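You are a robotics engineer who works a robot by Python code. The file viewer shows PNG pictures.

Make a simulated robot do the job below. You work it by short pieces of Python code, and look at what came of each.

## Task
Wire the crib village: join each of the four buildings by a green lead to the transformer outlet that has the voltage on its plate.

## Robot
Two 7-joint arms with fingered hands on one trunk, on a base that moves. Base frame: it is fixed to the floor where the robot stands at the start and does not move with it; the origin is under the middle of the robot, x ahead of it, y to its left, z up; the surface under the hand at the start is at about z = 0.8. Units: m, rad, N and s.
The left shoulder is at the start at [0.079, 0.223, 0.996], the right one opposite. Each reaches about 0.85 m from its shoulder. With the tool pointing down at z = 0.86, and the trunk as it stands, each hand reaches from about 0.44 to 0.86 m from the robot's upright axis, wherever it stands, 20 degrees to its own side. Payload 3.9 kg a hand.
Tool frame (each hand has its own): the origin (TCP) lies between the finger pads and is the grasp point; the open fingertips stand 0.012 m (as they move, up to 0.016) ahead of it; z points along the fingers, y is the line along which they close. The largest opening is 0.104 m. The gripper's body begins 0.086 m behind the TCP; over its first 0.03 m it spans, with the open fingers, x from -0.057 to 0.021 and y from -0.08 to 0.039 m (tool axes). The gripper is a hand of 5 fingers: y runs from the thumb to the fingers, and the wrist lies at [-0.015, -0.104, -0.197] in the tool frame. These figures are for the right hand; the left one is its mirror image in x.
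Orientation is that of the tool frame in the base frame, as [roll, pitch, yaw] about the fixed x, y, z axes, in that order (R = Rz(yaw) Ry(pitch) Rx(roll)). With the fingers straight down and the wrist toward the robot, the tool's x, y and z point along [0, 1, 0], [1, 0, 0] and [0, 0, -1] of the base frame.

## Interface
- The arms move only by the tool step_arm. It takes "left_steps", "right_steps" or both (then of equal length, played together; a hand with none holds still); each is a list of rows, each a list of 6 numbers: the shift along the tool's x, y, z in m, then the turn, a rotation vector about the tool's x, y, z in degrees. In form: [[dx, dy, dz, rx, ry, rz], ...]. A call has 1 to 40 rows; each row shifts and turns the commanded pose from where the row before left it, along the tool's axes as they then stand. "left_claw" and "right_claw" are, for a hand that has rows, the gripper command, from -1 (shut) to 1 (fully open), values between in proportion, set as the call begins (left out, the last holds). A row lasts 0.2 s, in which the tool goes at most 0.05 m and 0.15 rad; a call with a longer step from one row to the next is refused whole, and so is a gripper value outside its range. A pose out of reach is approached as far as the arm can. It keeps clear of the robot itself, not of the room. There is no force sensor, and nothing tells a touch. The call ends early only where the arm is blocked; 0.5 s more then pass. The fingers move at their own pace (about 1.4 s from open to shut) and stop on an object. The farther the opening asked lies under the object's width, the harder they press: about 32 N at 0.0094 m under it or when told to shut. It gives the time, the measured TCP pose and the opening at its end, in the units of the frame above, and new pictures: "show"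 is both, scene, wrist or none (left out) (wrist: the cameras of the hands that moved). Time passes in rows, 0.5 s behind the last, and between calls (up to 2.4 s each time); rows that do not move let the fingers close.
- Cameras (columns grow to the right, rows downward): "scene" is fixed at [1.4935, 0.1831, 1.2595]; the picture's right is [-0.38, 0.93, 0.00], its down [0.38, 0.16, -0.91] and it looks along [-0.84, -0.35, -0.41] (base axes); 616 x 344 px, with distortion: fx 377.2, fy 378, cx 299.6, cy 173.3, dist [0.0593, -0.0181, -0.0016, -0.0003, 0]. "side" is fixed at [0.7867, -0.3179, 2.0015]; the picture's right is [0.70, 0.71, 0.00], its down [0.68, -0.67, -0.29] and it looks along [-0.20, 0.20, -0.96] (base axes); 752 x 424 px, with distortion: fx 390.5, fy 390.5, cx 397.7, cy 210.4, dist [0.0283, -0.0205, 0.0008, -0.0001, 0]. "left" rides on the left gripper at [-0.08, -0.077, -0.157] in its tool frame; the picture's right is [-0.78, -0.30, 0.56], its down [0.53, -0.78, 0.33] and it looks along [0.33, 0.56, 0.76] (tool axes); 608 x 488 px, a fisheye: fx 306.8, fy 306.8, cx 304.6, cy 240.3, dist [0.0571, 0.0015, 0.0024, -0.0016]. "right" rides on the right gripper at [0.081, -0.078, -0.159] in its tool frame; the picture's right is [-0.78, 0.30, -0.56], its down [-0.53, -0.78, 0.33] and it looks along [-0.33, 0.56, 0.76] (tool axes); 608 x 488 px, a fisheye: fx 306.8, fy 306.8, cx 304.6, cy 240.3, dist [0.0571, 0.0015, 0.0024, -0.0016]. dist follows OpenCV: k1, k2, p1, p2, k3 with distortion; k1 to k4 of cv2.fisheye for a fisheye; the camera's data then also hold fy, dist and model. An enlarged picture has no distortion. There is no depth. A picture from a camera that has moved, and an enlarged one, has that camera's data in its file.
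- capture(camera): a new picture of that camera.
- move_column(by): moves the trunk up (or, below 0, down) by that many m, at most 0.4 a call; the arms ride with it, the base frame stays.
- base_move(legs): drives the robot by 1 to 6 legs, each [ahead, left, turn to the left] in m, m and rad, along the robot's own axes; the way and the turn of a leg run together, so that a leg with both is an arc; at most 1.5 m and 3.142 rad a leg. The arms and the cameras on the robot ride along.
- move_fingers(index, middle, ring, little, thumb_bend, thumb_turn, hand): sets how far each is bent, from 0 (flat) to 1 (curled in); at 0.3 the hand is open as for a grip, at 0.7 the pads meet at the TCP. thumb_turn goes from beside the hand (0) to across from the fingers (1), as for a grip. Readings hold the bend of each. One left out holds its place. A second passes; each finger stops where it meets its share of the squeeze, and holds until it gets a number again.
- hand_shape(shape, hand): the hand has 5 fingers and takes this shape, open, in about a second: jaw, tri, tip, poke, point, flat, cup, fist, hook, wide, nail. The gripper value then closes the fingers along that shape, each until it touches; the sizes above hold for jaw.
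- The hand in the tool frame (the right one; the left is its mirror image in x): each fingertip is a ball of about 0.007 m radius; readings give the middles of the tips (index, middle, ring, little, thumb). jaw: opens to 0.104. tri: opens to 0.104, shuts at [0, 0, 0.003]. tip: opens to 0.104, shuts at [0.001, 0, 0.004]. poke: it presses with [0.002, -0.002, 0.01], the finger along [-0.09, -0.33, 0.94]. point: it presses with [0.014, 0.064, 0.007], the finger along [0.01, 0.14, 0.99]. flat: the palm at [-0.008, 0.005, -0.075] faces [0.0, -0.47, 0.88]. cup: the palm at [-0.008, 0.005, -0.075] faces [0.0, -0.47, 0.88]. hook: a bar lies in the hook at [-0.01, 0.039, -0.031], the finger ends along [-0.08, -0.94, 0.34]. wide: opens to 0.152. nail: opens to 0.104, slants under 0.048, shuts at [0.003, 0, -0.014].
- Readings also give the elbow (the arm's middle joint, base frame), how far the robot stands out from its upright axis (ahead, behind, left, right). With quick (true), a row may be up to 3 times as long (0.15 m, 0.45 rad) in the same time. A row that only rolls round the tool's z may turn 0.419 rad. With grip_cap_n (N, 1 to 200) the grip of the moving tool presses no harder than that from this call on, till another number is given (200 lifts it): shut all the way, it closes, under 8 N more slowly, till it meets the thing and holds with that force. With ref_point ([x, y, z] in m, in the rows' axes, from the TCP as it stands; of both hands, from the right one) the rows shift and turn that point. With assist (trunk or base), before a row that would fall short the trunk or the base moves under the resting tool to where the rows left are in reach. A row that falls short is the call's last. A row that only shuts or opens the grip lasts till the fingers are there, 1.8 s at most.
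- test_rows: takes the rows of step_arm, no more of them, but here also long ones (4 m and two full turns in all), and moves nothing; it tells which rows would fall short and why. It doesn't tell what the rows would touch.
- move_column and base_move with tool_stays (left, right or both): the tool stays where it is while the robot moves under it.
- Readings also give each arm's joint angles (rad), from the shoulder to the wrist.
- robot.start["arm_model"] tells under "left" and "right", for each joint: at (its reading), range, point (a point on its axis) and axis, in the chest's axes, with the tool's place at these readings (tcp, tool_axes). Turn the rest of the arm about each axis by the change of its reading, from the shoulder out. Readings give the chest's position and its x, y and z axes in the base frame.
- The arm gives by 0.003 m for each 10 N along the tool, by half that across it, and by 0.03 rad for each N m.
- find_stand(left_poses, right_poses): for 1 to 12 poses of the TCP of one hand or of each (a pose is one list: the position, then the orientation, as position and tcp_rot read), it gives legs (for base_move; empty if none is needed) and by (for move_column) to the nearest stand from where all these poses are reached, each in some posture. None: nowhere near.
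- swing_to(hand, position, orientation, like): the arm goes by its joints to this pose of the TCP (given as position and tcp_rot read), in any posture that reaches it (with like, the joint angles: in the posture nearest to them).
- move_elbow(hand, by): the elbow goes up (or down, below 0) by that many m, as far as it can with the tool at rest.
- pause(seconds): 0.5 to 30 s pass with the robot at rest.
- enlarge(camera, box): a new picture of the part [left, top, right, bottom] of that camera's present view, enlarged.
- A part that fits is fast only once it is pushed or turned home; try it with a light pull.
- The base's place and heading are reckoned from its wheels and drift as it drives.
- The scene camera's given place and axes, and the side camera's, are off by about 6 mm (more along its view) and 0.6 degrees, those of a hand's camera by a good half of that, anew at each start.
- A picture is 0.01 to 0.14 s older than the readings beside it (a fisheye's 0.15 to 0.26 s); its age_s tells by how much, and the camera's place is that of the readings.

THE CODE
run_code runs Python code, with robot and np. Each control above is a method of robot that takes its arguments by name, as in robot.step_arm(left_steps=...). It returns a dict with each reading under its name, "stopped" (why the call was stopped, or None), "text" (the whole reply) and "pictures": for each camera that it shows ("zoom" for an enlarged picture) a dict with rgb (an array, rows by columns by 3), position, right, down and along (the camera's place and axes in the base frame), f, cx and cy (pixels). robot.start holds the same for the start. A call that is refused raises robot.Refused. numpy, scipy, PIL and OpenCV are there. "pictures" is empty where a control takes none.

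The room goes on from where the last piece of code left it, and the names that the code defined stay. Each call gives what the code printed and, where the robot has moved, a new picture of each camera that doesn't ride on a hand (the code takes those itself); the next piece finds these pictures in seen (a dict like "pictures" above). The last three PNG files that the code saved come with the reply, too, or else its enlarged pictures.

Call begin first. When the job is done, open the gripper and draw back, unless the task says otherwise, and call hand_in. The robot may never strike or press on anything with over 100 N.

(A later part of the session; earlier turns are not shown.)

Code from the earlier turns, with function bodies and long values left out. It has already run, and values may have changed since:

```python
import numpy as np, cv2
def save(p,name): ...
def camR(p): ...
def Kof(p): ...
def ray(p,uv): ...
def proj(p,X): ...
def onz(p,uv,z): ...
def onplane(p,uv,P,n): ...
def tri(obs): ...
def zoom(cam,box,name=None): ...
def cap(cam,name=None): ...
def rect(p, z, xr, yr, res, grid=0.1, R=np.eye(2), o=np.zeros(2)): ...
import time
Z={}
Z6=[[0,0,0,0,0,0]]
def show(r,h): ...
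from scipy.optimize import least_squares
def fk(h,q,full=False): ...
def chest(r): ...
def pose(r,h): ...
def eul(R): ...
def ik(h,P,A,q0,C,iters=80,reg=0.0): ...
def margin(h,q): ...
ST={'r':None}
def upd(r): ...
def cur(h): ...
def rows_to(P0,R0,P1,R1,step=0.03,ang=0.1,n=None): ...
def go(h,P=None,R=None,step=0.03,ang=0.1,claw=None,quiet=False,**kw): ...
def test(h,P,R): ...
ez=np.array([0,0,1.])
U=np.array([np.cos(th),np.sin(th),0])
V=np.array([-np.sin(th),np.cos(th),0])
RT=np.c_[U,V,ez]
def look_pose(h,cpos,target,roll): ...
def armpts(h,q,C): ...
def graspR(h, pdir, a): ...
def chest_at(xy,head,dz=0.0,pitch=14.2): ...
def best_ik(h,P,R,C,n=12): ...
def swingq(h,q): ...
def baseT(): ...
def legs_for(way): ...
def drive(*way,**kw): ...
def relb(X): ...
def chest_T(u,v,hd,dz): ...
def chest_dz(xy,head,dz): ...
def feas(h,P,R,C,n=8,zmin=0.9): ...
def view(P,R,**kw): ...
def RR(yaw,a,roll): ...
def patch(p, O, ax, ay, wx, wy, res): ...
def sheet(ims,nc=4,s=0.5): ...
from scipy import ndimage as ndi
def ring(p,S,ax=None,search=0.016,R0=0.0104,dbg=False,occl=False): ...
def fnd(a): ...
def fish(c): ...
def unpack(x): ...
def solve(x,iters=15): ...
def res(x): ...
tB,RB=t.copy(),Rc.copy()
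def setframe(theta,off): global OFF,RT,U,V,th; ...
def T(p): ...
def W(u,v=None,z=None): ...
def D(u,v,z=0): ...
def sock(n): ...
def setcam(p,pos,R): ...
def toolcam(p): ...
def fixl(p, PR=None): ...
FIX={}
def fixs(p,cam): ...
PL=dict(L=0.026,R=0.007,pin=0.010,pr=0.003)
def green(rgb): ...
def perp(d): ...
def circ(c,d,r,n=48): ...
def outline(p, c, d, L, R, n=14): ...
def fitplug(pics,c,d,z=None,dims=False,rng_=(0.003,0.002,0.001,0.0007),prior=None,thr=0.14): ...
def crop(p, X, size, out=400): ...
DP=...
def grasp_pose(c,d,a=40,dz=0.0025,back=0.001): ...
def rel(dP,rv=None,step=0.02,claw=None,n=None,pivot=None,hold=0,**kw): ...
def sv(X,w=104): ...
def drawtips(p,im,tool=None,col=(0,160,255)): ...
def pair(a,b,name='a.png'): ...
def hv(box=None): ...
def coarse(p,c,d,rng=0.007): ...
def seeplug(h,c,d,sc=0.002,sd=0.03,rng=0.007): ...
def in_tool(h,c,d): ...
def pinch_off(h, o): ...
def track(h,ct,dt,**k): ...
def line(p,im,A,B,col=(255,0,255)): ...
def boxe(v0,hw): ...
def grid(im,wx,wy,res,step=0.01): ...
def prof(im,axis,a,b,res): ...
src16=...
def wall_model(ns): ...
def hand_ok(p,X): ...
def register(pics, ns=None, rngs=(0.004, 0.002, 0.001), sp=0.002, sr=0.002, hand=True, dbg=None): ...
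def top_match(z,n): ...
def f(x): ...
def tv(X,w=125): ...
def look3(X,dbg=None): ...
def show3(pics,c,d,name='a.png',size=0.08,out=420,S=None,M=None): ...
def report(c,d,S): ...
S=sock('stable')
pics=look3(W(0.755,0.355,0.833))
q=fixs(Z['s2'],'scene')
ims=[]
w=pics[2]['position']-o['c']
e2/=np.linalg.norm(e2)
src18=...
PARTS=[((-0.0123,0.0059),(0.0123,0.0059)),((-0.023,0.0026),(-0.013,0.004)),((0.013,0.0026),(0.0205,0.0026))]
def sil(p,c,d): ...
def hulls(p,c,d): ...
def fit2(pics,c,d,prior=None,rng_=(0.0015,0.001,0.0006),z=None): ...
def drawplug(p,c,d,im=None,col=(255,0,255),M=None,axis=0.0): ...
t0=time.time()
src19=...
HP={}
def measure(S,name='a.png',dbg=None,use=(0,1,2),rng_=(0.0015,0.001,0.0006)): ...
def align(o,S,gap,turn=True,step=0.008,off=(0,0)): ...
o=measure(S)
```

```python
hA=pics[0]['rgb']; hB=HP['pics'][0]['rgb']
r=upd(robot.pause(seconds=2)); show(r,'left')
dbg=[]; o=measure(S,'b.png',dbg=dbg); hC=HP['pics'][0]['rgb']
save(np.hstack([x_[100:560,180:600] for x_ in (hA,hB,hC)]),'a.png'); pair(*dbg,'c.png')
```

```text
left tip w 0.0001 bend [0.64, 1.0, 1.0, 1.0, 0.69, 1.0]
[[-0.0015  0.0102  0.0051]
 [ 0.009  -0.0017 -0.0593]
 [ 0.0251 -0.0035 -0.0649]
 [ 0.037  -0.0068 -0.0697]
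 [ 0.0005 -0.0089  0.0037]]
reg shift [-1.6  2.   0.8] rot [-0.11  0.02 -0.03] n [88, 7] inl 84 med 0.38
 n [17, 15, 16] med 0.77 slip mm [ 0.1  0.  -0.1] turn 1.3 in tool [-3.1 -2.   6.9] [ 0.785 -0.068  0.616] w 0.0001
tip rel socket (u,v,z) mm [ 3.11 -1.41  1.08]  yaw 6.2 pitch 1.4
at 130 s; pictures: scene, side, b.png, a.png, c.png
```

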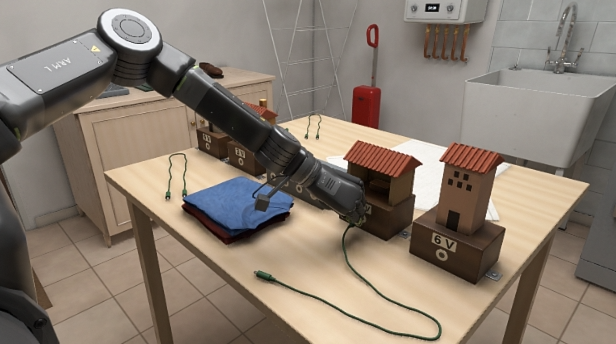

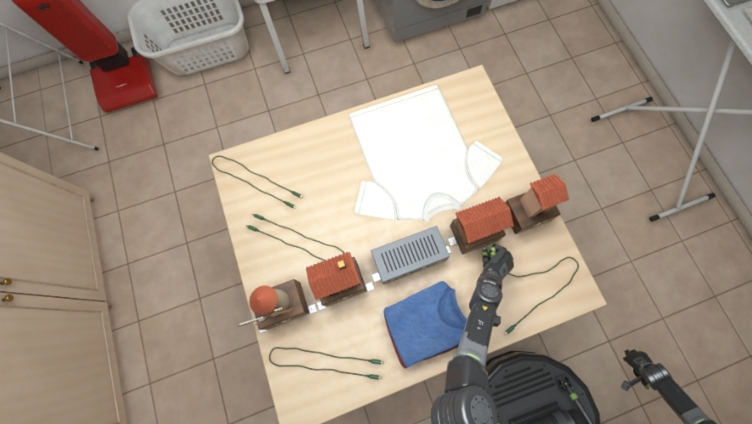

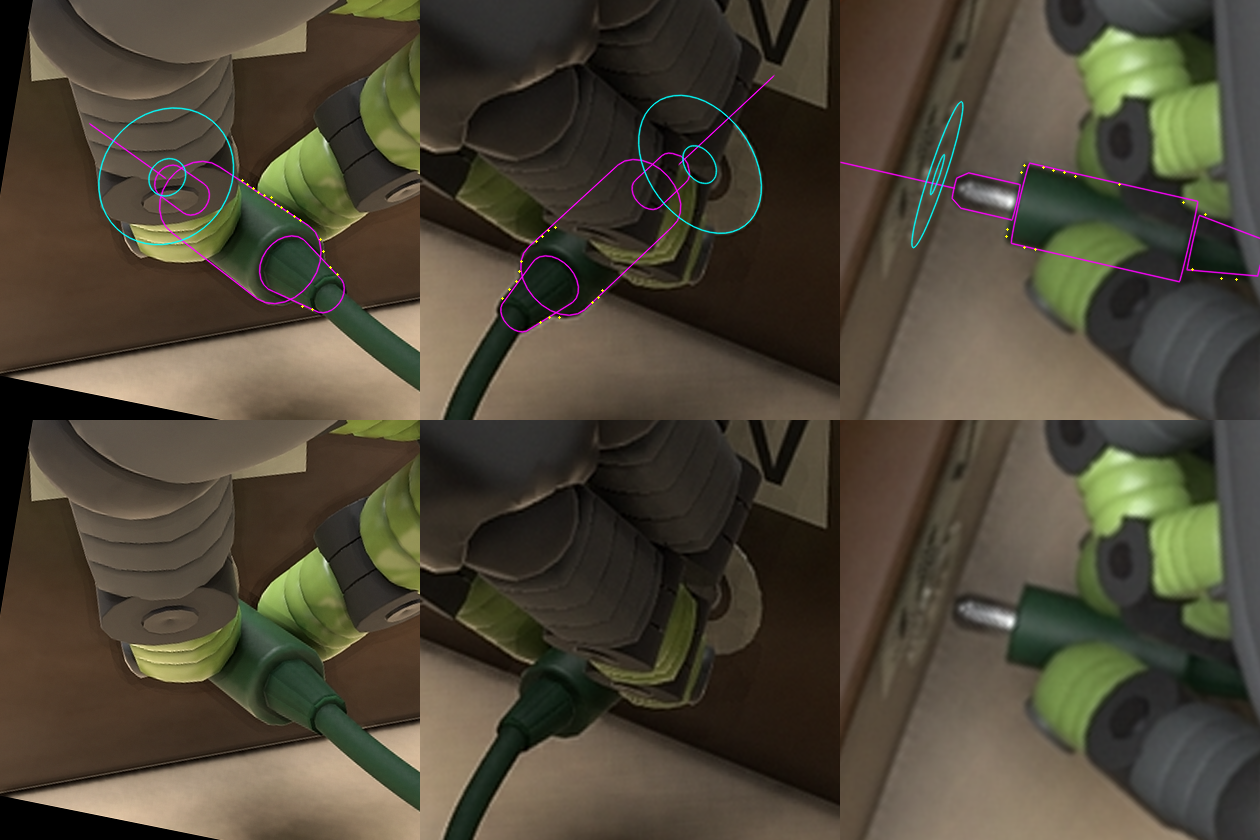

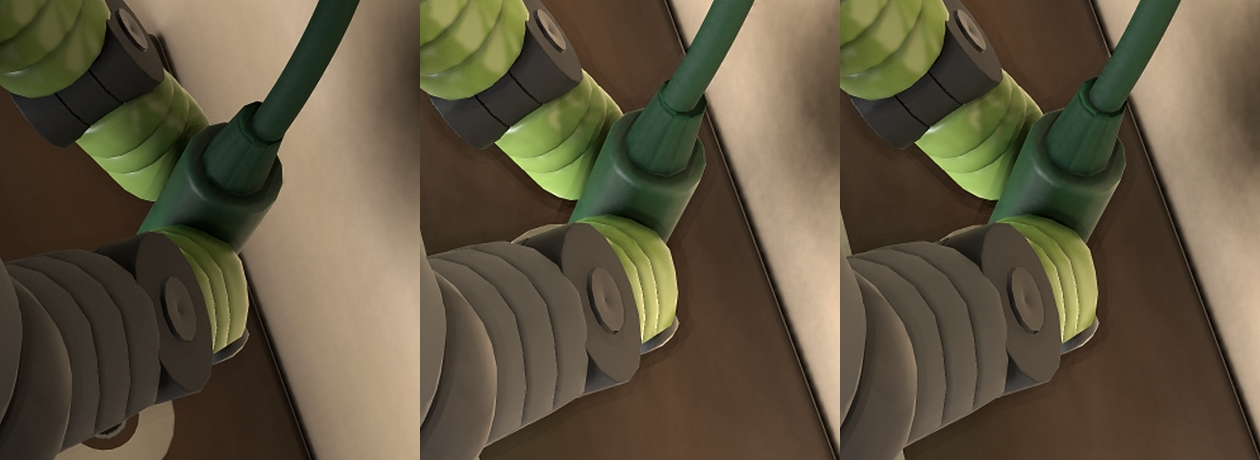

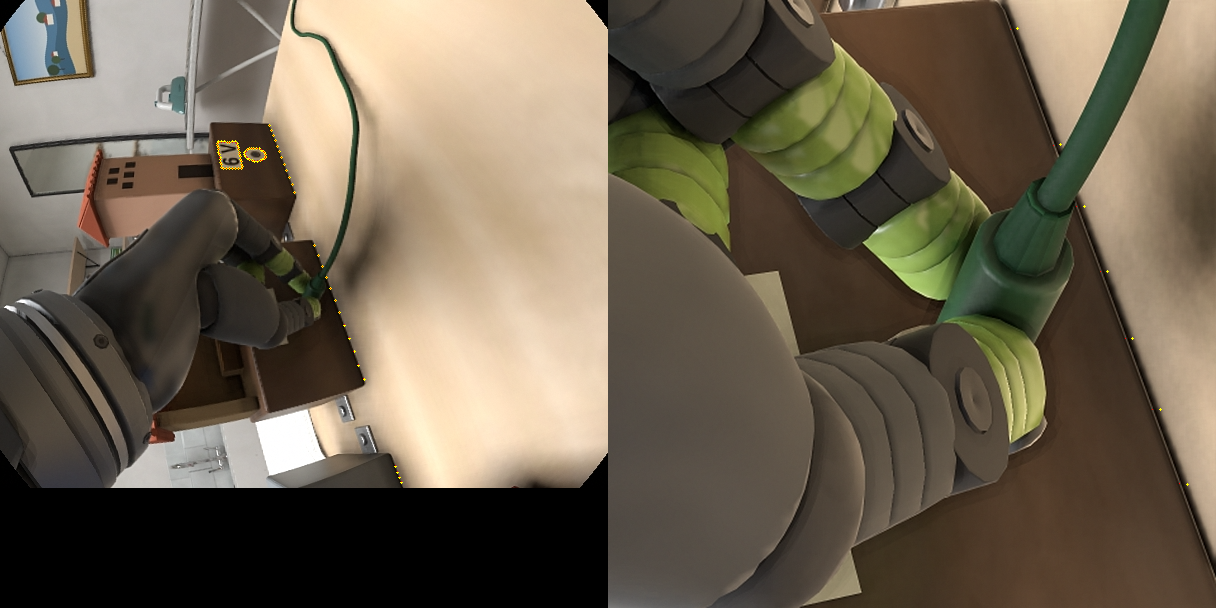

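```python
s18=src18.replace("def fit2(pics,c,d,prior=None,rng_=(0.0015,0.001,0.0006),z=None):\n    c=","def fit2(pics,c,d,prior=None,rng_=(0.0015,0.001,0.0006),z=None,free=0):\n    pics=list(pics); sh=np.zeros(3); c=")
s18=s18.replace("""            return np.concatenate([((proj(p,sil(p,cc,dd)[0][m[0]]).reshape(-1,2)-m[1])*m[2]).sum(1)/max(0.4,m[3]*0.00015) for p,m in zip(pics,M) if len(m[0])]+[np.zeros(0)])""",
"""            return np.concatenate([((proj(p,sil(p,cc-(x[5:]*1e-3 if k==0 else 0),dd)[0][m[0]]).reshape(-1,2)-m[1])*m[2]).sum(1)/max(0.4,m[3]*0.00015) for k,(p,m) in enumerate(zip(pics,M)) if len(m[0])]+[np.zeros(0)])""")
s18=s18.replace("pr=[x[:3]*0.1,x[3:]*2]","pr=[x[:3]*0.1,x[3:5]*2,(x[5:]*1e-3+sh)/max(free,1e-6)]")
s18=s18.replace("s=least_squares(ff,np.zeros(5),x_scale=[1,1,1,0.05,0.05],max_nfev=25); r=f(s.x); c,d=un(s.x)",
"s=least_squares(ff,np.zeros(8),x_scale=[1,1,1,0.05,0.05,1,1,1],max_nfev=25); r=f(s.x); c,d=un(s.x)\n        dsh=s.x[5:]*1e-3; sh=sh+dsh; q=dict(pics[0]); q['position']=q['position']+dsh\n        if 'tool' in q: q['tool']=(q['tool'][0]+dsh,q['tool'][1])\n        pics[0]=q")
s18=s18.replace("sd=sd,M=M)","sd=sd,M=M,pics=pics,sh=sh)").replace("co[1]>90","co[1]>60").replace("co[1]>1.2*ci[1]+8","co[1]>1.1*ci[1]+4").replace("if K[i]<2: ok=","if K[i]==2: ci=col[k-m:k].min(0)\n                    if K[i]<2: ok=")
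exec(s18); open('util.py','a').write(s18)
s16=src16.replace("np.linspace(0.019,0.0368,7)","np.linspace(0.0185,0.0373,14)").replace("np.linspace(-0.02,0.02,11)","np.linspace(-0.021,0.021,26)").replace("2*np.pi,24,","2*np.pi,36,")
s16=s16.replace("HPOLY=np.array([(0,295),(72,288),(140,228),(198,185),(228,188),(262,222),(300,262),(326,290),(324,325),(302,335),(275,353),(205,342),(160,425),(135,488),(0,488)],float)","HPOLY=np.array([(0,300),(75,292),(145,230),(200,189),(226,191),(240,208),(298,266),(310,284),(300,300),(276,298),(250,281),(268,300),(320,298),(321,316),(300,328),(280,331),(272,346),(255,346),(205,334),(160,420),(135,488),(0,488)],float)")
s16=s16.replace("&(sc>450)","&(sc>450)&((K==0)|('model' in p))").replace("(3 if K[i] else 1)","(5 if K[i] else 1.5)")
exec(s16); open('util.py','a').write(s16)
s19=src19.replace("rng_=rng_)\n","rng_=rng_,free=0.0007)\n    pics=list(pics); pics[0]=o['pics'][0]; print(' cam shift',(o['sh']@RT*1000).round(1))\n")
exec(s19.replace("HP={}\n","")); open('util.py','a').write(s19)
dbg=[]; o=measure(S,'a.png',dbg=dbg); pair(*dbg,'c.png')
```

```text
reg shift [-0.4  0.5  0.9] rot [-0.07  0.02 -0.01] n [161, 9] inl 165 med 0.35
 cam shift [-0.1 -0.5  0.4]
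 n [20, 16, 26] med 0.45 slip mm [-1.5  1.3 -1.1] turn 2.0 in tool [-3.  -0.1  8.9] [ 0.776 -0.038  0.629] w 0.0001
tip rel socket (u,v,z) mm [ 2.77 -0.9  -0.15]  yaw 4.5 pitch 0.4
at 130 s; pictures: a.png, c.png
```

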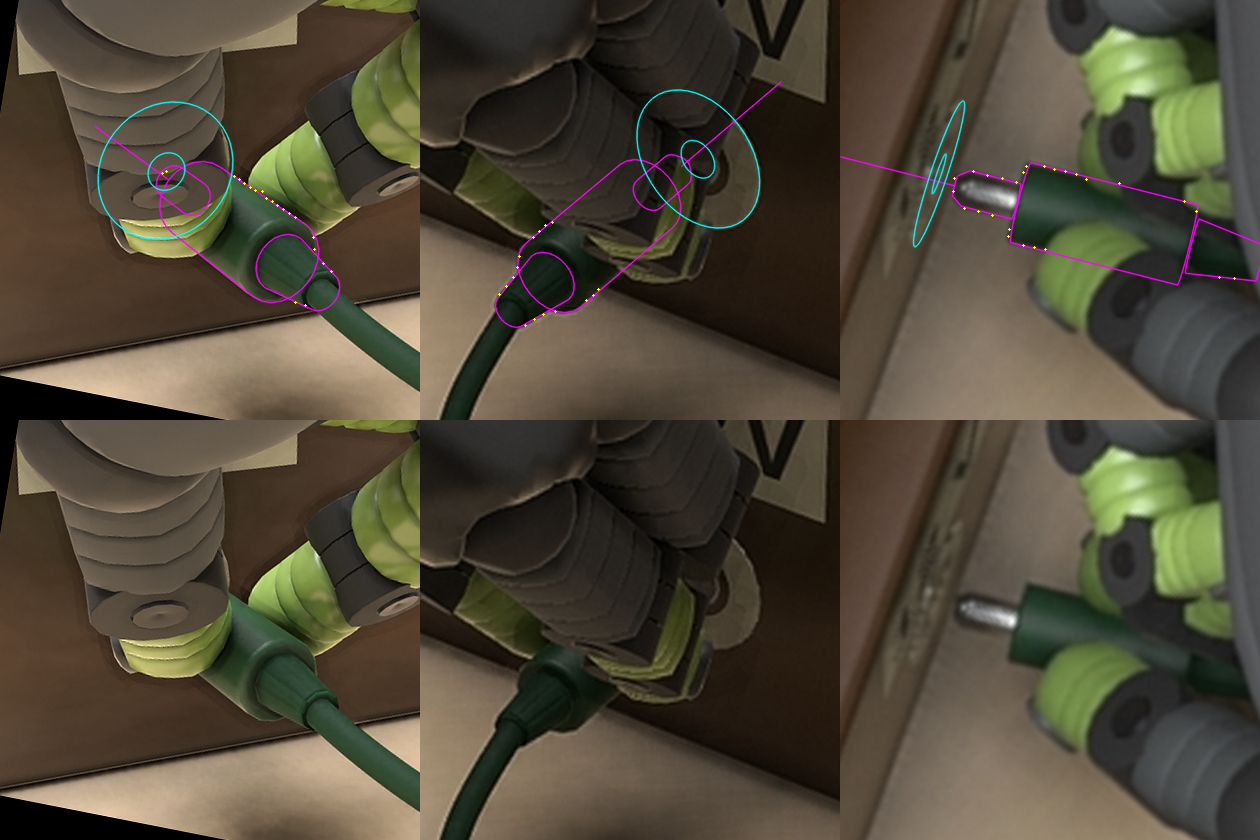

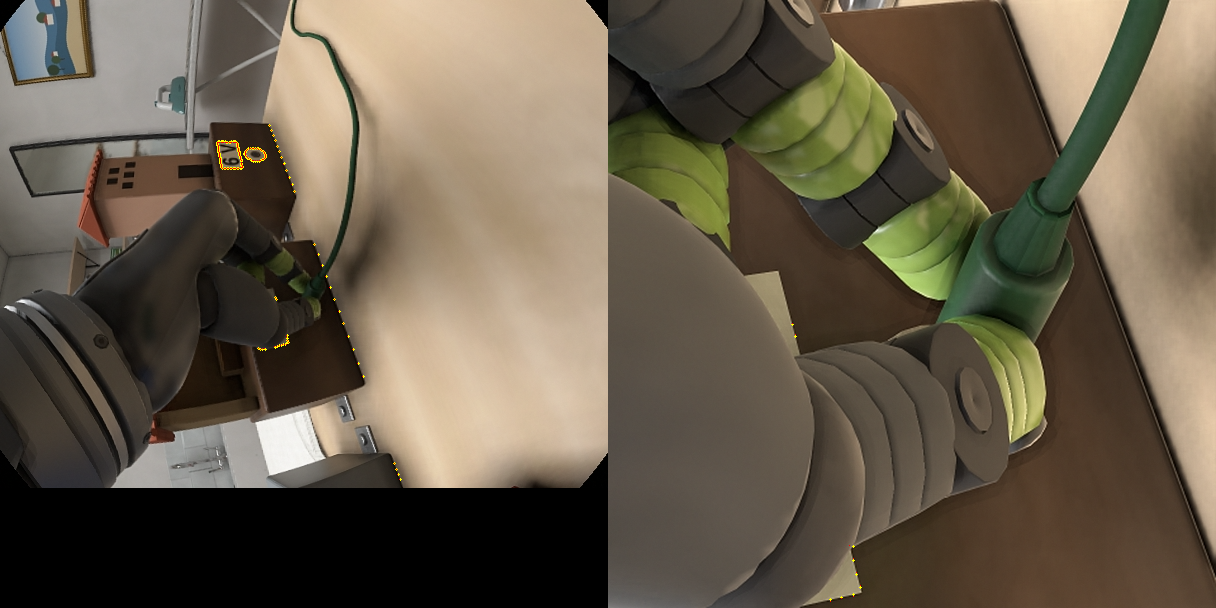

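```python
align(o,S,0.002); o=measure(S,None)
if np.hypot(*o['e'][1:])>0.4 or np.linalg.norm(np.cross(o['d'],U))>0.03:
    align(o,S,0.0015); o=measure(S)
else: show3(HP['pics'],o['c'],o['d'],S=S,size=0.06)
```

```text
reg shift [-1.8  0.2  0.4] rot [-0.09 -0.    0.01] n [160, 16] inl 172 med 0.34
 cam shift [ 0.2 -0.3 -0.3]
 n [21, 12, 27] med 0.46 slip mm [ 0.2 -0.6 -0.1] turn 0.6 in tool [-2.9 -0.4  8.8] [ 0.771 -0.032  0.636] w 0.0001
tip rel socket (u,v,z) mm [ 1.78 -0.55 -0.22]  yaw -0.6 pitch -0.6
reg shift [-0.2  0.3  0.8] rot [ 0.02 -0.01  0.02] n [164, 14] inl 167 med 0.36
 cam shift [ 0.  -0.3 -0.2]
 n [20, 13, 24] med 0.45 slip mm [ 0.5 -0.6 -0.1] turn 2.8 in tool [-3.2 -0.6  8.4] [ 0.786 -0.074  0.614] w 0.0001
tip rel socket (u,v,z) mm [ 1.78 -1.04 -0.13]  yaw 2.3 pitch 1.3
at 131 s; pictures: scene, side, a.png
```

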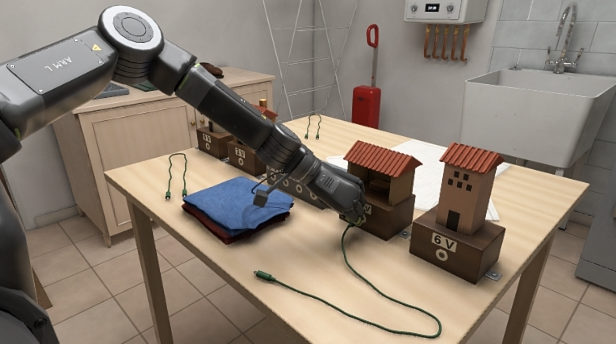

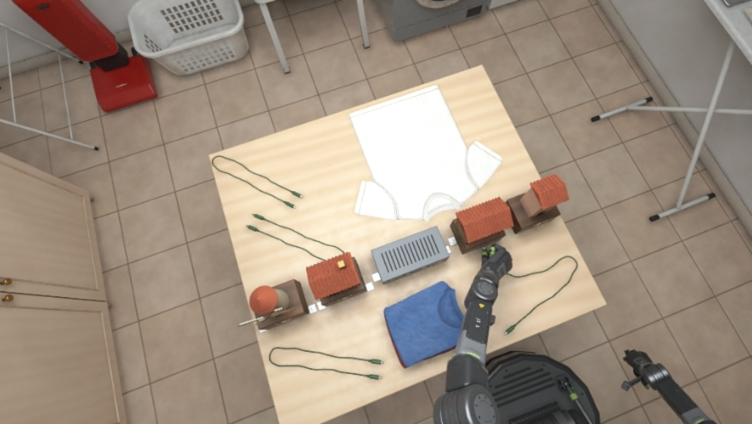

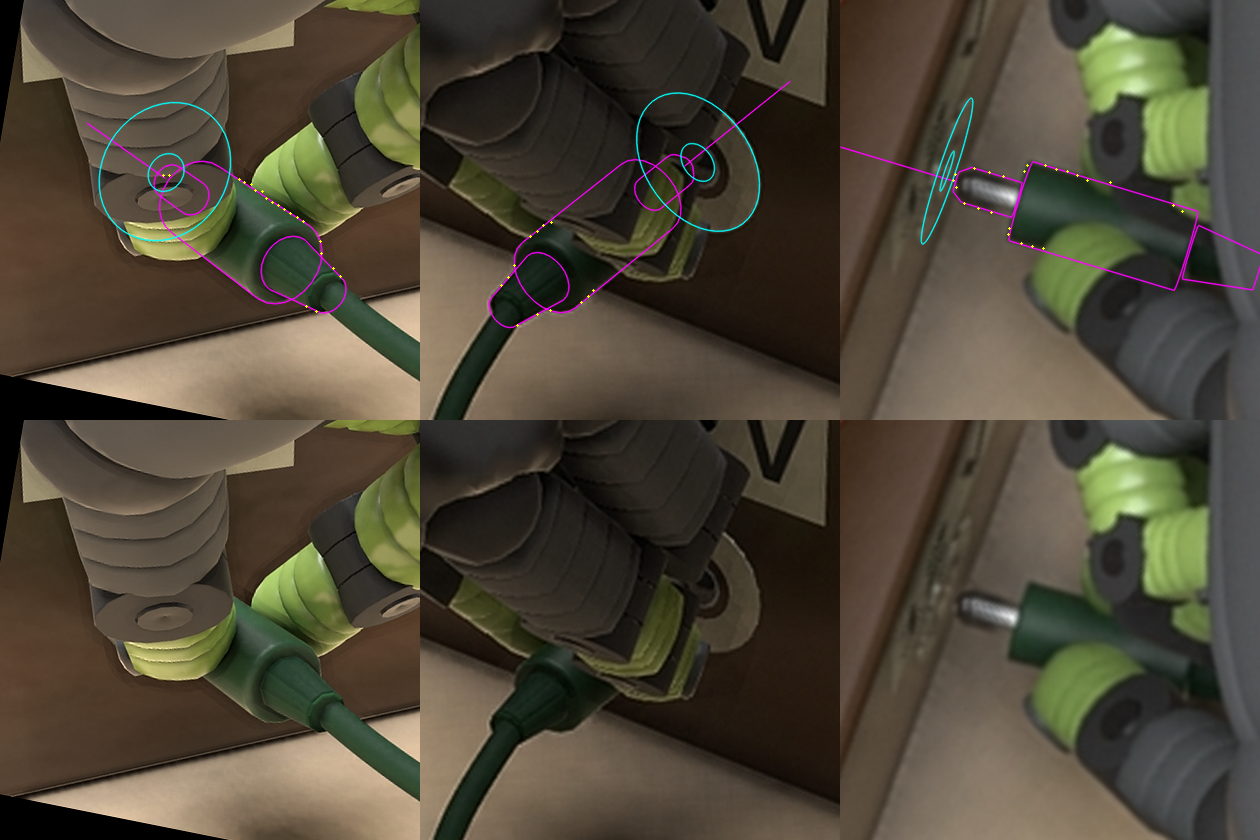

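```python
r=rel(V*0.0011+ez*0.0001,hold=0)
r=rel(-U*0.005,step=0.0017,hold=1); o=measure(S)
print(T(HP['pics'][0]['tool'][0]),np.array(r['left_fingertips'])[[0,4]])
```

```text
reg shift [0.6 0.6 0.9] rot [ 0.    0.   -0.02] n [165, 14] inl 175 med 0.36
 cam shift [-0.2 -0.2  0.3]
 n [19, 14, 21] med 0.44 slip mm [ 0.3  0.1 -0.8] turn 1.8 in tool [-4.3 -0.3  8.9] [ 0.788 -0.105  0.606] w 0.0001
tip rel socket (u,v,z) mm [-1.09  0.07 -0.12]  yaw 4.1 pitch 1.7
[0.7382 0.3569 0.8396] [[-0.0015  0.0102  0.0051]
 [-0.002  -0.0092  0.0029]]
at 133 s; pictures: scene, side, a.png
```

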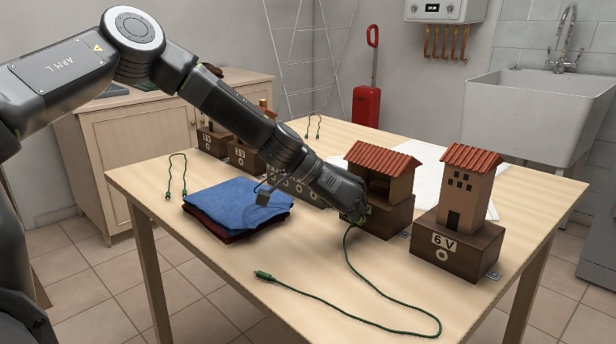

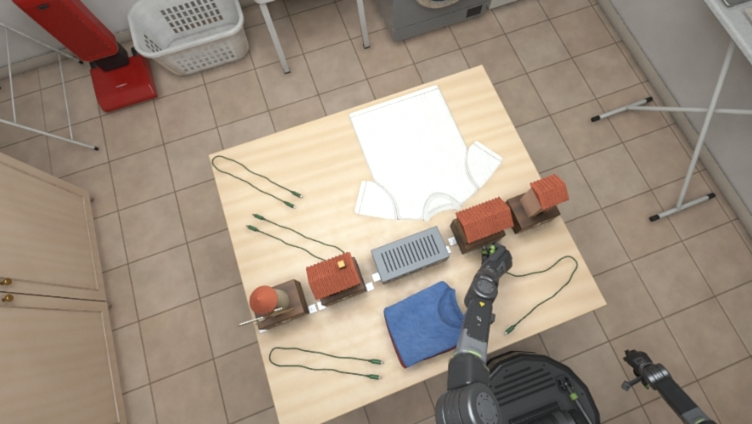

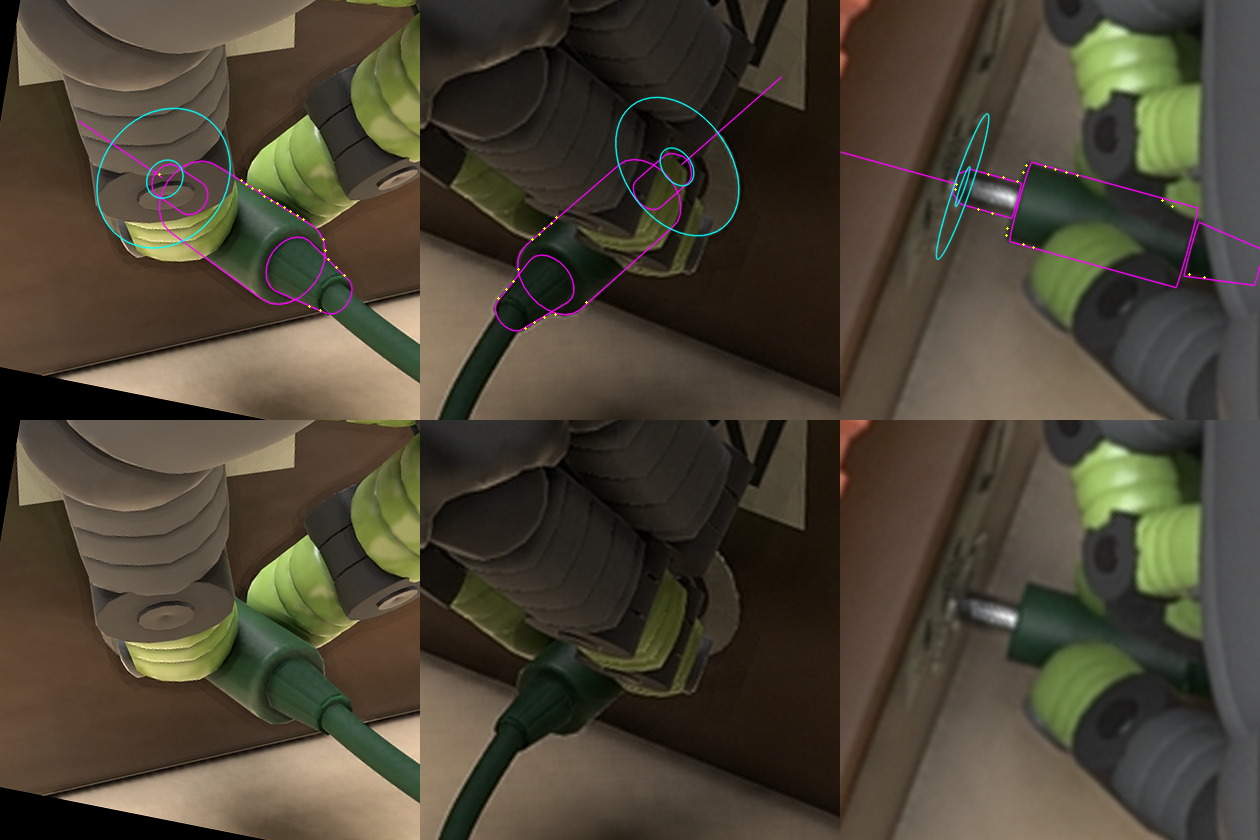

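```python
def straighten(o,frac=1.0,push=0.0):
    rv=np.cross(o['d'],-U)*frac; P0,R0=cur('left'); piv=P0+R0@(HP['c']+HP['d']*0.022)
    r=rel(np.zeros(3),rv=rv,pivot=piv,n=2)
    if push: r=rel(-U*push,step=0.001,hold=1)
    return r
r=straighten(o,1.0,0.002); o=measure(S)
print(T(HP['pics'][0]['tool'][0]),np.array(r['left_fingertips'])[[0,4]])
```

```text
reg shift [-0.2 -0.4  1.5] rot [-0.07  0.01  0.01] n [147, 15] inl 159 med 0.36
 cam shift [-0.  0.  0.]
 n [2, 0, 7] med 0.74 slip mm [-0.1 -0.9 -0.4] turn 4.2 in tool [-4.5 -1.3  9.3] [ 0.792 -0.031  0.609] w 0.0007
tip rel socket (u,v,z) mm [-4.53  0.7  -0.76]  yaw -4.1 pitch 0.6
[0.7347 0.3551 0.8399] [[-0.0019  0.0037  0.0037]
 [-0.0003 -0.0067  0.002 ]]
at 136 s; pictures: scene, side, a.png
```

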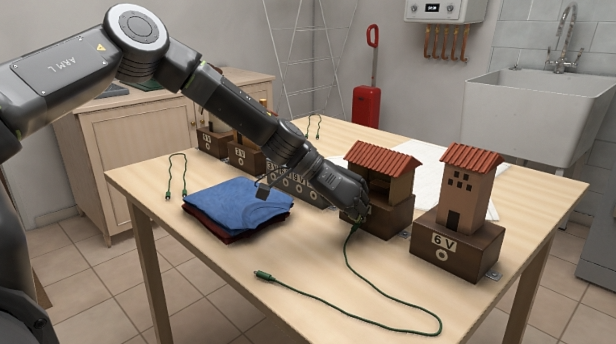

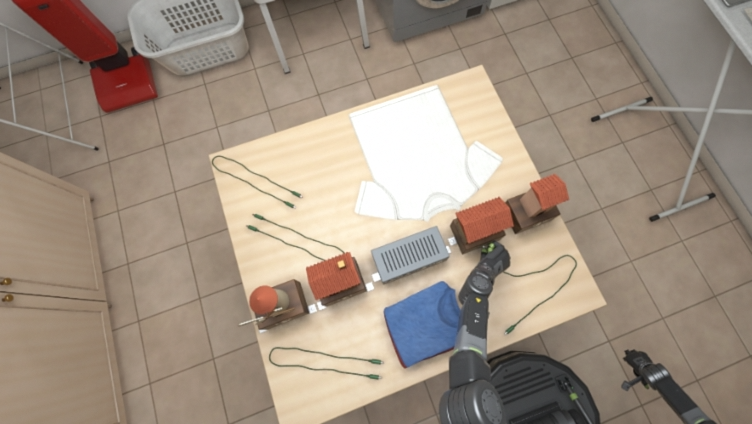

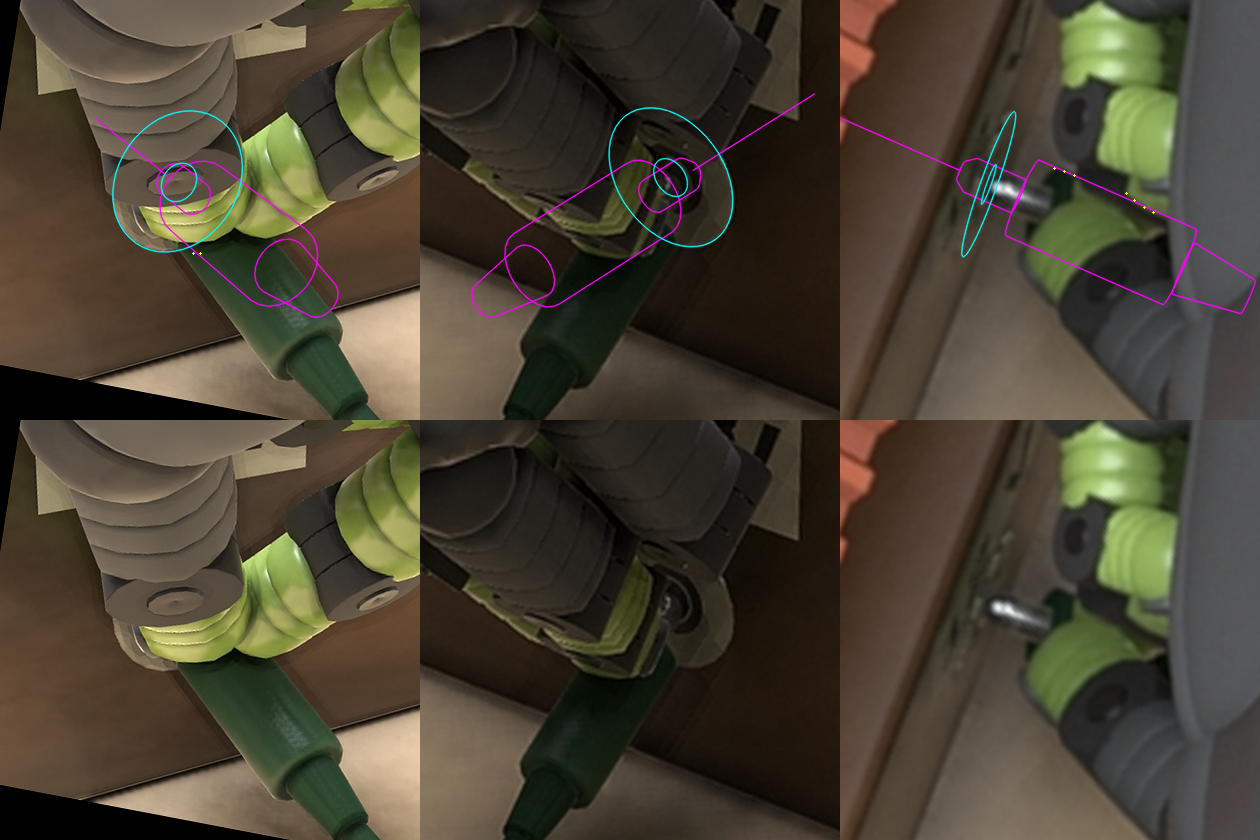

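```python
pics=HP['pics']; oo=o
cq=[crop(p,o['c']+o['d']*0.008,0.06,420) for p in pics]
rear,e=tri([(cq[0],(310,360)),(cq[1],(553-420,362))]); tip,e2=tri([(cq[1],(668-420,181)),(cq[2],(988-840,186))])
print(T(rear),e,(tip-S)@RT*1000,e2)
d0=(tip-rear)/np.linalg.norm(tip-rear); print(np.linalg.norm(tip-rear))
o=fit2(pics,rear+d0*0.013,d0,free=0.0007,rng_=(0.002,0.0015,0.001,0.0006)); print(o['n'],o['med']); report(o['c'],o['d'],S)
show3(o['pics'],o['c'],o['d'],S=S,M=o['M'],size=0.06)
```

```text
[0.7464 0.3572 0.8157] [0.0006 0.0006] [ 0.061  -0.208  -0.6736] [0.0001 0.0001]
0.034577464318876726
[31, 18, 8] 0.4644368236750432
tip rel socket (u,v,z) mm [-0.55  0.01 -0.54]  yaw 4.1 pitch 24.6
at 136 s; pictures: a.png
```

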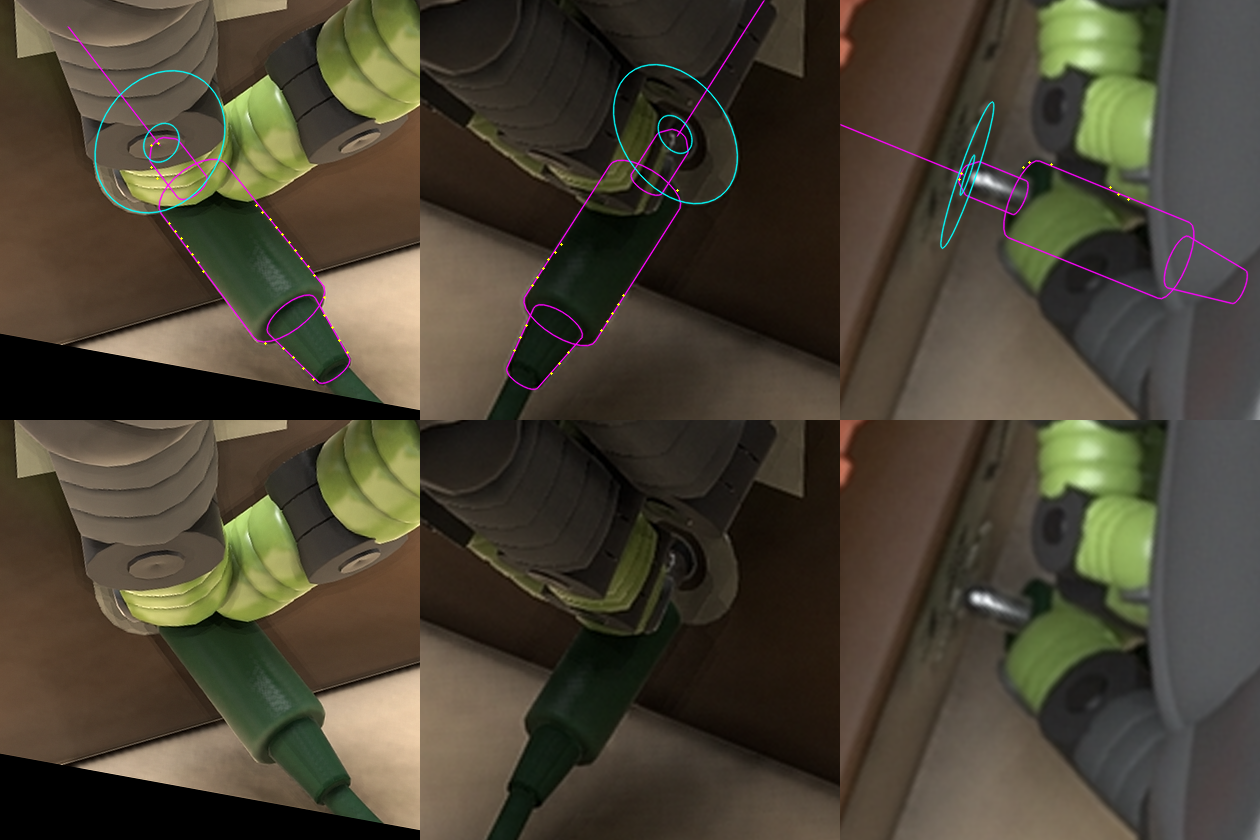

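```python
r=upd(robot.step_arm(left_steps=Z6,left_claw=-0.55))
r=rel(U*0.02+ez*0.03,step=0.008)
r=go('left',W(0.86,0.33,0.93),RR(55,-15,0)@np.eye(3),ang=0.1) if False else go('left',W(0.85,0.33,0.93),RR(0,40,0))
r=upd(robot.hand_shape(shape='nail',hand='left'))
r=upd(robot.step_arm(left_steps=Z6,left_claw=-0.58)); show(r,'left')
# turn the tool x axis along the scene camera's line of sight
Pn=W(0.90,0.36,1.0); vd=Pn-W(FIX['scene'][0]); vd/=np.linalg.norm(vd)
Rv=graspR('left',vd,0); print(test('left',Pn,Rv))
```

```text
left at [ 0.8876 -0.0479  0.9291] err [ 1.8625 -0.3303 -0.9   ] ang [ 0.08  0.02 -0.12] w 0.0217 q [2.426, 0.613, -2.553, 2.026, 0.56, -0.11, 0.559]
left nail w 0.0226 bend [0.72, 0.93, 0.95, 0.96, 0.5, 1.0]
[[-0.0028  0.0181 -0.0142]
 [ 0.009  -0.0039 -0.0464]
 [ 0.025  -0.007  -0.0546]
 [ 0.0362 -0.0079 -0.0621]
 [-0.0016 -0.0196 -0.015 ]]
every row is in reach
left fingertips at the last pose, as now bent (base frame): [[0.932, -0.022, 1.013], [0.918, -0.053, 1.038], [0.903, -0.063, 1.039], [0.892, -0.069, 1.04], [0.946, -0.057, 1.014]]
at 143 s; pictures: scene, side
```

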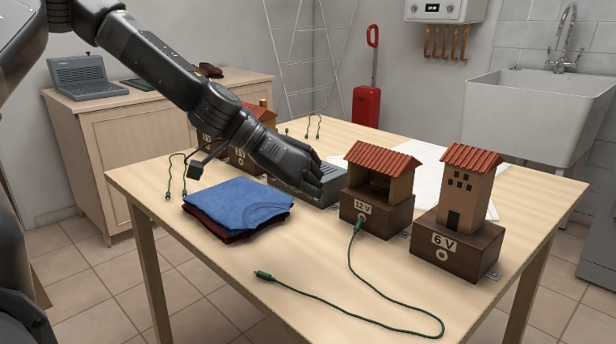

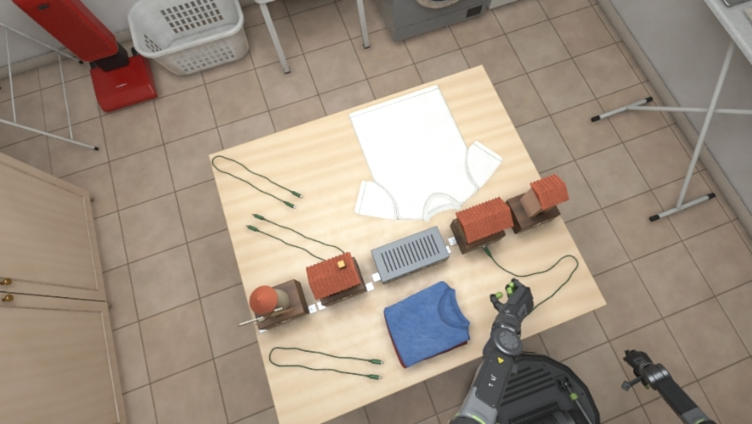

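```python
r=go('left',Pn,Rv)
def profile():
    P_,R_=cur('left'); z=sv(P_-R_[:,2]*0.015)
    im=patch(z,P_-R_[:,2]*0.015,R_[:,1],R_[:,2],0.10,0.06,0.00012)
    ft=np.array(ST['r']['left_fingertips'])[[0,4]]; print(ST['r']['left_shape'],ST['r']['left_grip_width'],ft.tolist())
    for f_ in ft: cv2.circle(im,(int(im.shape[1]//2+f_[1]/0.00012),int(im.shape[0]//2+(f_[2]+0.015)/0.00012)),int(0.007/0.00012),(0,160,255),1,cv2.LINE_AA)
    return grid(im,0,0,0.00012,0.005)
ims=[profile()]
r=upd(robot.step_arm(left_steps=Z6*2,left_claw=-0.85)); ims.append(profile())
r=upd(robot.step_arm(left_steps=Z6*2,left_claw=-0.3)); ims.append(profile())
r=upd(robot.hand_shape(shape='tip',hand='left')); r=upd(robot.step_arm(left_steps=Z6*2,left_claw=-0.85)); ims.append(profile())
save(sheet(ims,2,0.8),'a.png')
```

```text
left at [ 0.942  -0.0379  0.9999] err [-1.3217  0.5013 -0.1   ] ang [ 0.09 -0.28 -0.19] w 0.0226 q [2.244, 0.749, -2.077, 1.752, 2.339, -0.719, 0.084]
nail 0.0226 [[-0.0028, 0.0181, -0.0142], [-0.0016, -0.0196, -0.015]]
nail 0.0076 [[-0.0026, 0.0113, -0.0133], [-0.0032, -0.0118, -0.0148]]
nail 0.0353 [[-0.0025, 0.025, -0.013], [-0.0015, -0.0261, -0.0141]]
tip 0.008 [[-0.0018, 0.0111, 0.0041], [-0.0013, -0.0131, 0.0029]]
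at 153 s; pictures: scene, side, a.png
```

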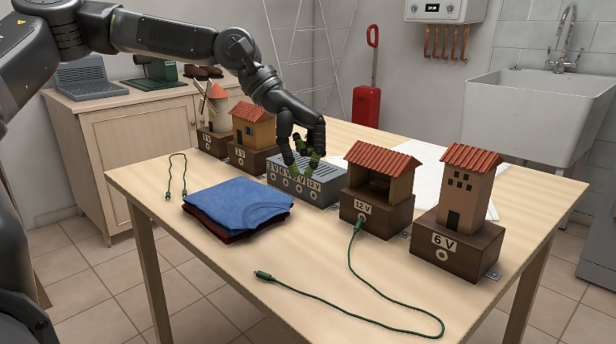

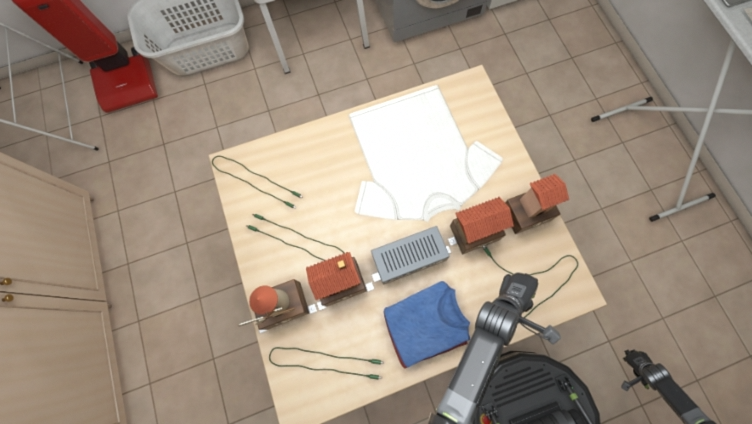

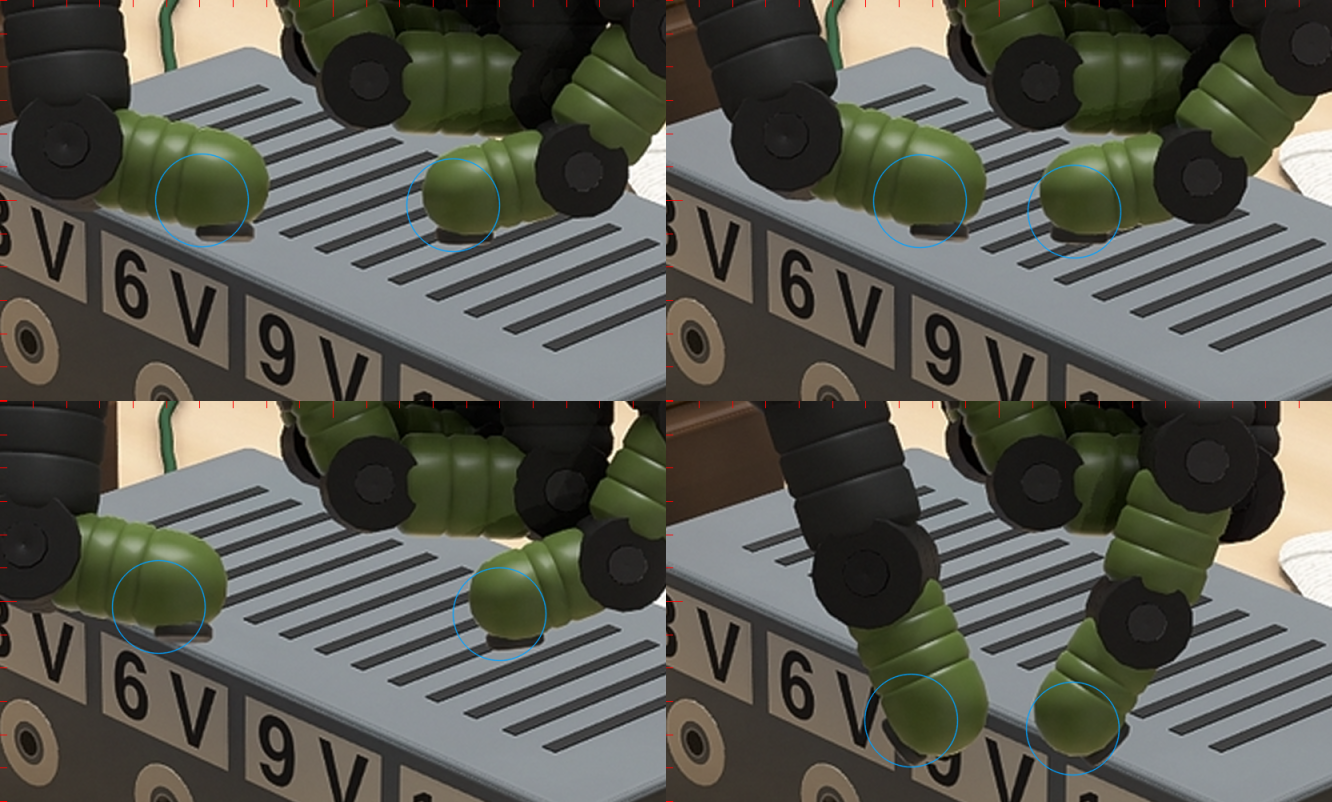

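```python
pp=[sv(S+U*0.02),tv(S+U*0.02)]
o=fit2(pp,o['c'],o['d'],rng_=(0.002,0.001,0.0006)); print(o['n'],o['med'],T(o['c'])); report(o['c'],o['d'],S)
cH,dH=o['c'].copy(),o['d'].copy()
dh=np.array([dH[0],dH[1],0]); dh/=np.linalg.norm(dh)
Rg=graspR('left',dh,45); PINCH=np.array([-0.001,0,0.0037]); Pg=cH-dH*0.001-Rg@PINCH
print('camera',T(Pg+Rg@tB))
r=go('left',W(0.82,0.35,0.93),Rg,claw=-0.58)
r=go('left',Pg+0.02*ez+0.012*U,Rg,step=0.015)
pics=look3(cH); h=pics[0]
print('pinch off (u,v,z)',(h['tool'][0]+h['tool'][1]@PINCH-cH)@RT*1000)
show3(pics,cH,dH,S=S,size=0.07)
```

```text
[20, 22] 0.2532881902235655 [0.7348 0.3612 0.8239]
tip rel socket (u,v,z) mm [-0.3   0.15 -0.42]  yaw 16.7 pitch 17.2
camera [0.9307 0.3319 0.88  ]
left at [ 0.8644 -0.0184  0.9292] err [-0.971  -0.5827 -0.8   ] ang [-0.45  0.19  0.19] w 0.0206 q [2.112, 0.632, -2.129, 2.014, 0.668, -0.691, 0.447]
left at [0.8047 0.021  0.8466] err [ 0.185   1.3775 -0.2869] ang [ 0.06 -0.03  0.28] w 0.0206 q [1.854, 0.511, -2.108, 1.679, 0.51, -0.539, 0.461]
reg shift [-0.1  0.4  1.9] rot [-0.04  0.02  0.08] n [200, 13] inl 210 med 0.31
pinch off (u,v,z) [13.0509  1.7024 20.8086]
at 158 s; pictures: scene, side, a.png
```

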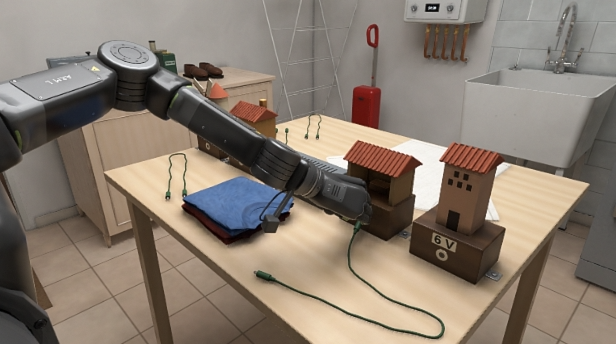

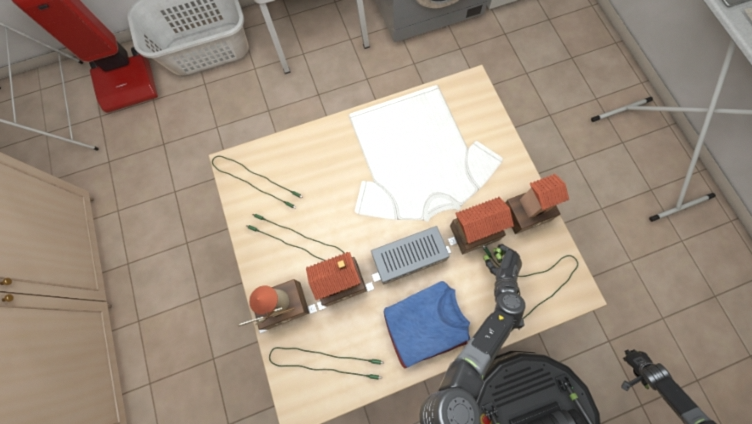

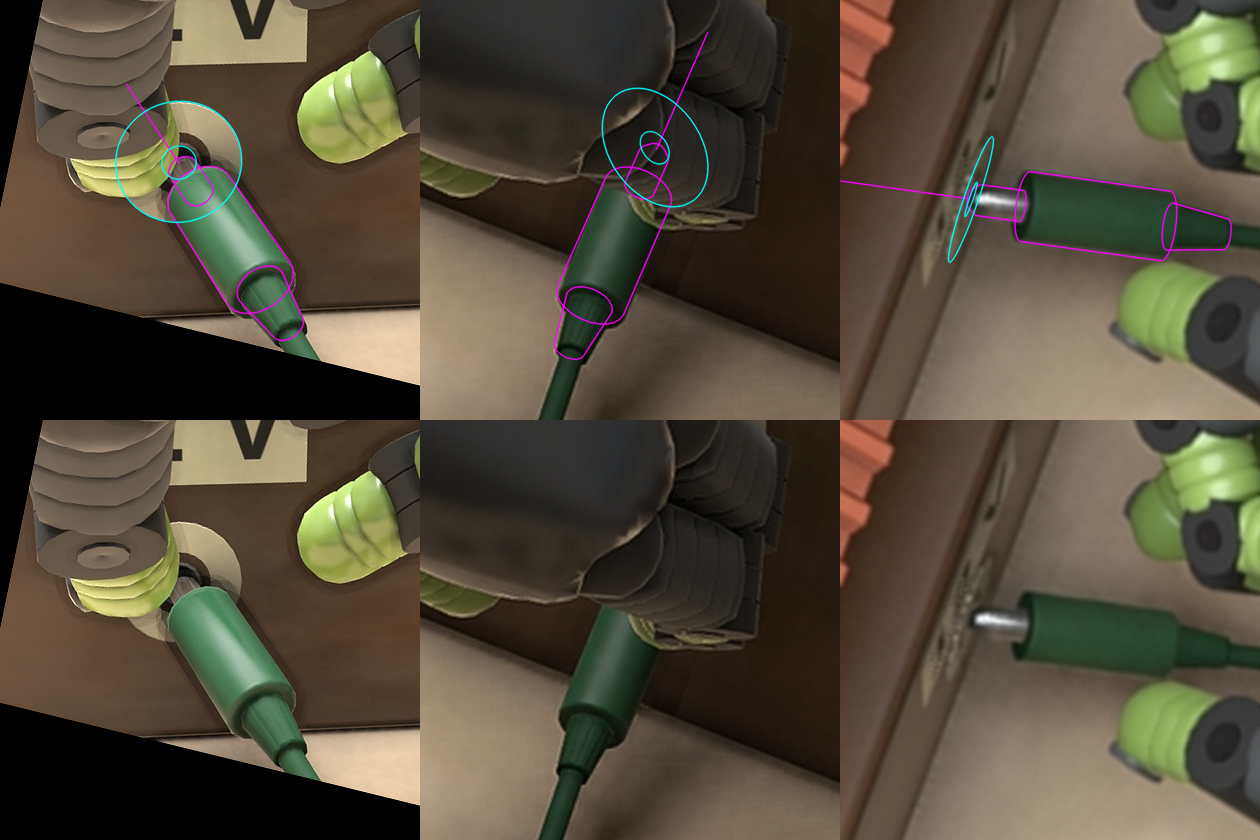

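```python
def pinch_pt(h):
    Pt,Rt=h['tool']; return Pt+Rt@PINCH
G=cH-dH*0.001
e=G-pinch_pt(h); r=rel(e*[0.6,1,0]+0*ez,step=0.006) if False else None
r=rel(e-(-0.008*ez-0.004*U),step=0.006); r=rel(-0.008*ez-0.004*U,step=0.004,hold=1)
pics=look3(cH); h=pics[0]
print('pinch off (u,v,z)',(pinch_pt(h)-G)@RT*1000)
o=fit2(pics,cH,dH,free=0.0007); report(o['c'],o['d'],S); print(o['sh']@RT*1000, o['n'])
h=o['pics'][0]; print('in tool',in_tool(h,o['c'],o['d']),np.array(ST['r']['left_fingertips'])[[0,4]])
show3(o['pics'],o['c'],o['d'],S=S,size=0.07)
```

```text
reg shift [0.6 0.4 2.7] rot [-0.06  0.01  0.03] n [154, 3] inl 154 med 0.40
pinch off (u,v,z) [ 0.3541 -0.2378  1.7371]
tip rel socket (u,v,z) mm [-0.13  0.03  0.44]  yaw 17.6 pitch 19.6
[-0.1132 -0.2185  0.3289] [33, 8, 42]
in tool (array([-0.0014,  0.0007,  0.0058]), array([ 0.9027, -0.0089,  0.4301])) [[-0.0001  0.0173  0.0042]
 [-0.0004 -0.0192  0.0043]]
at 160 s; pictures: scene, side, a.png
```

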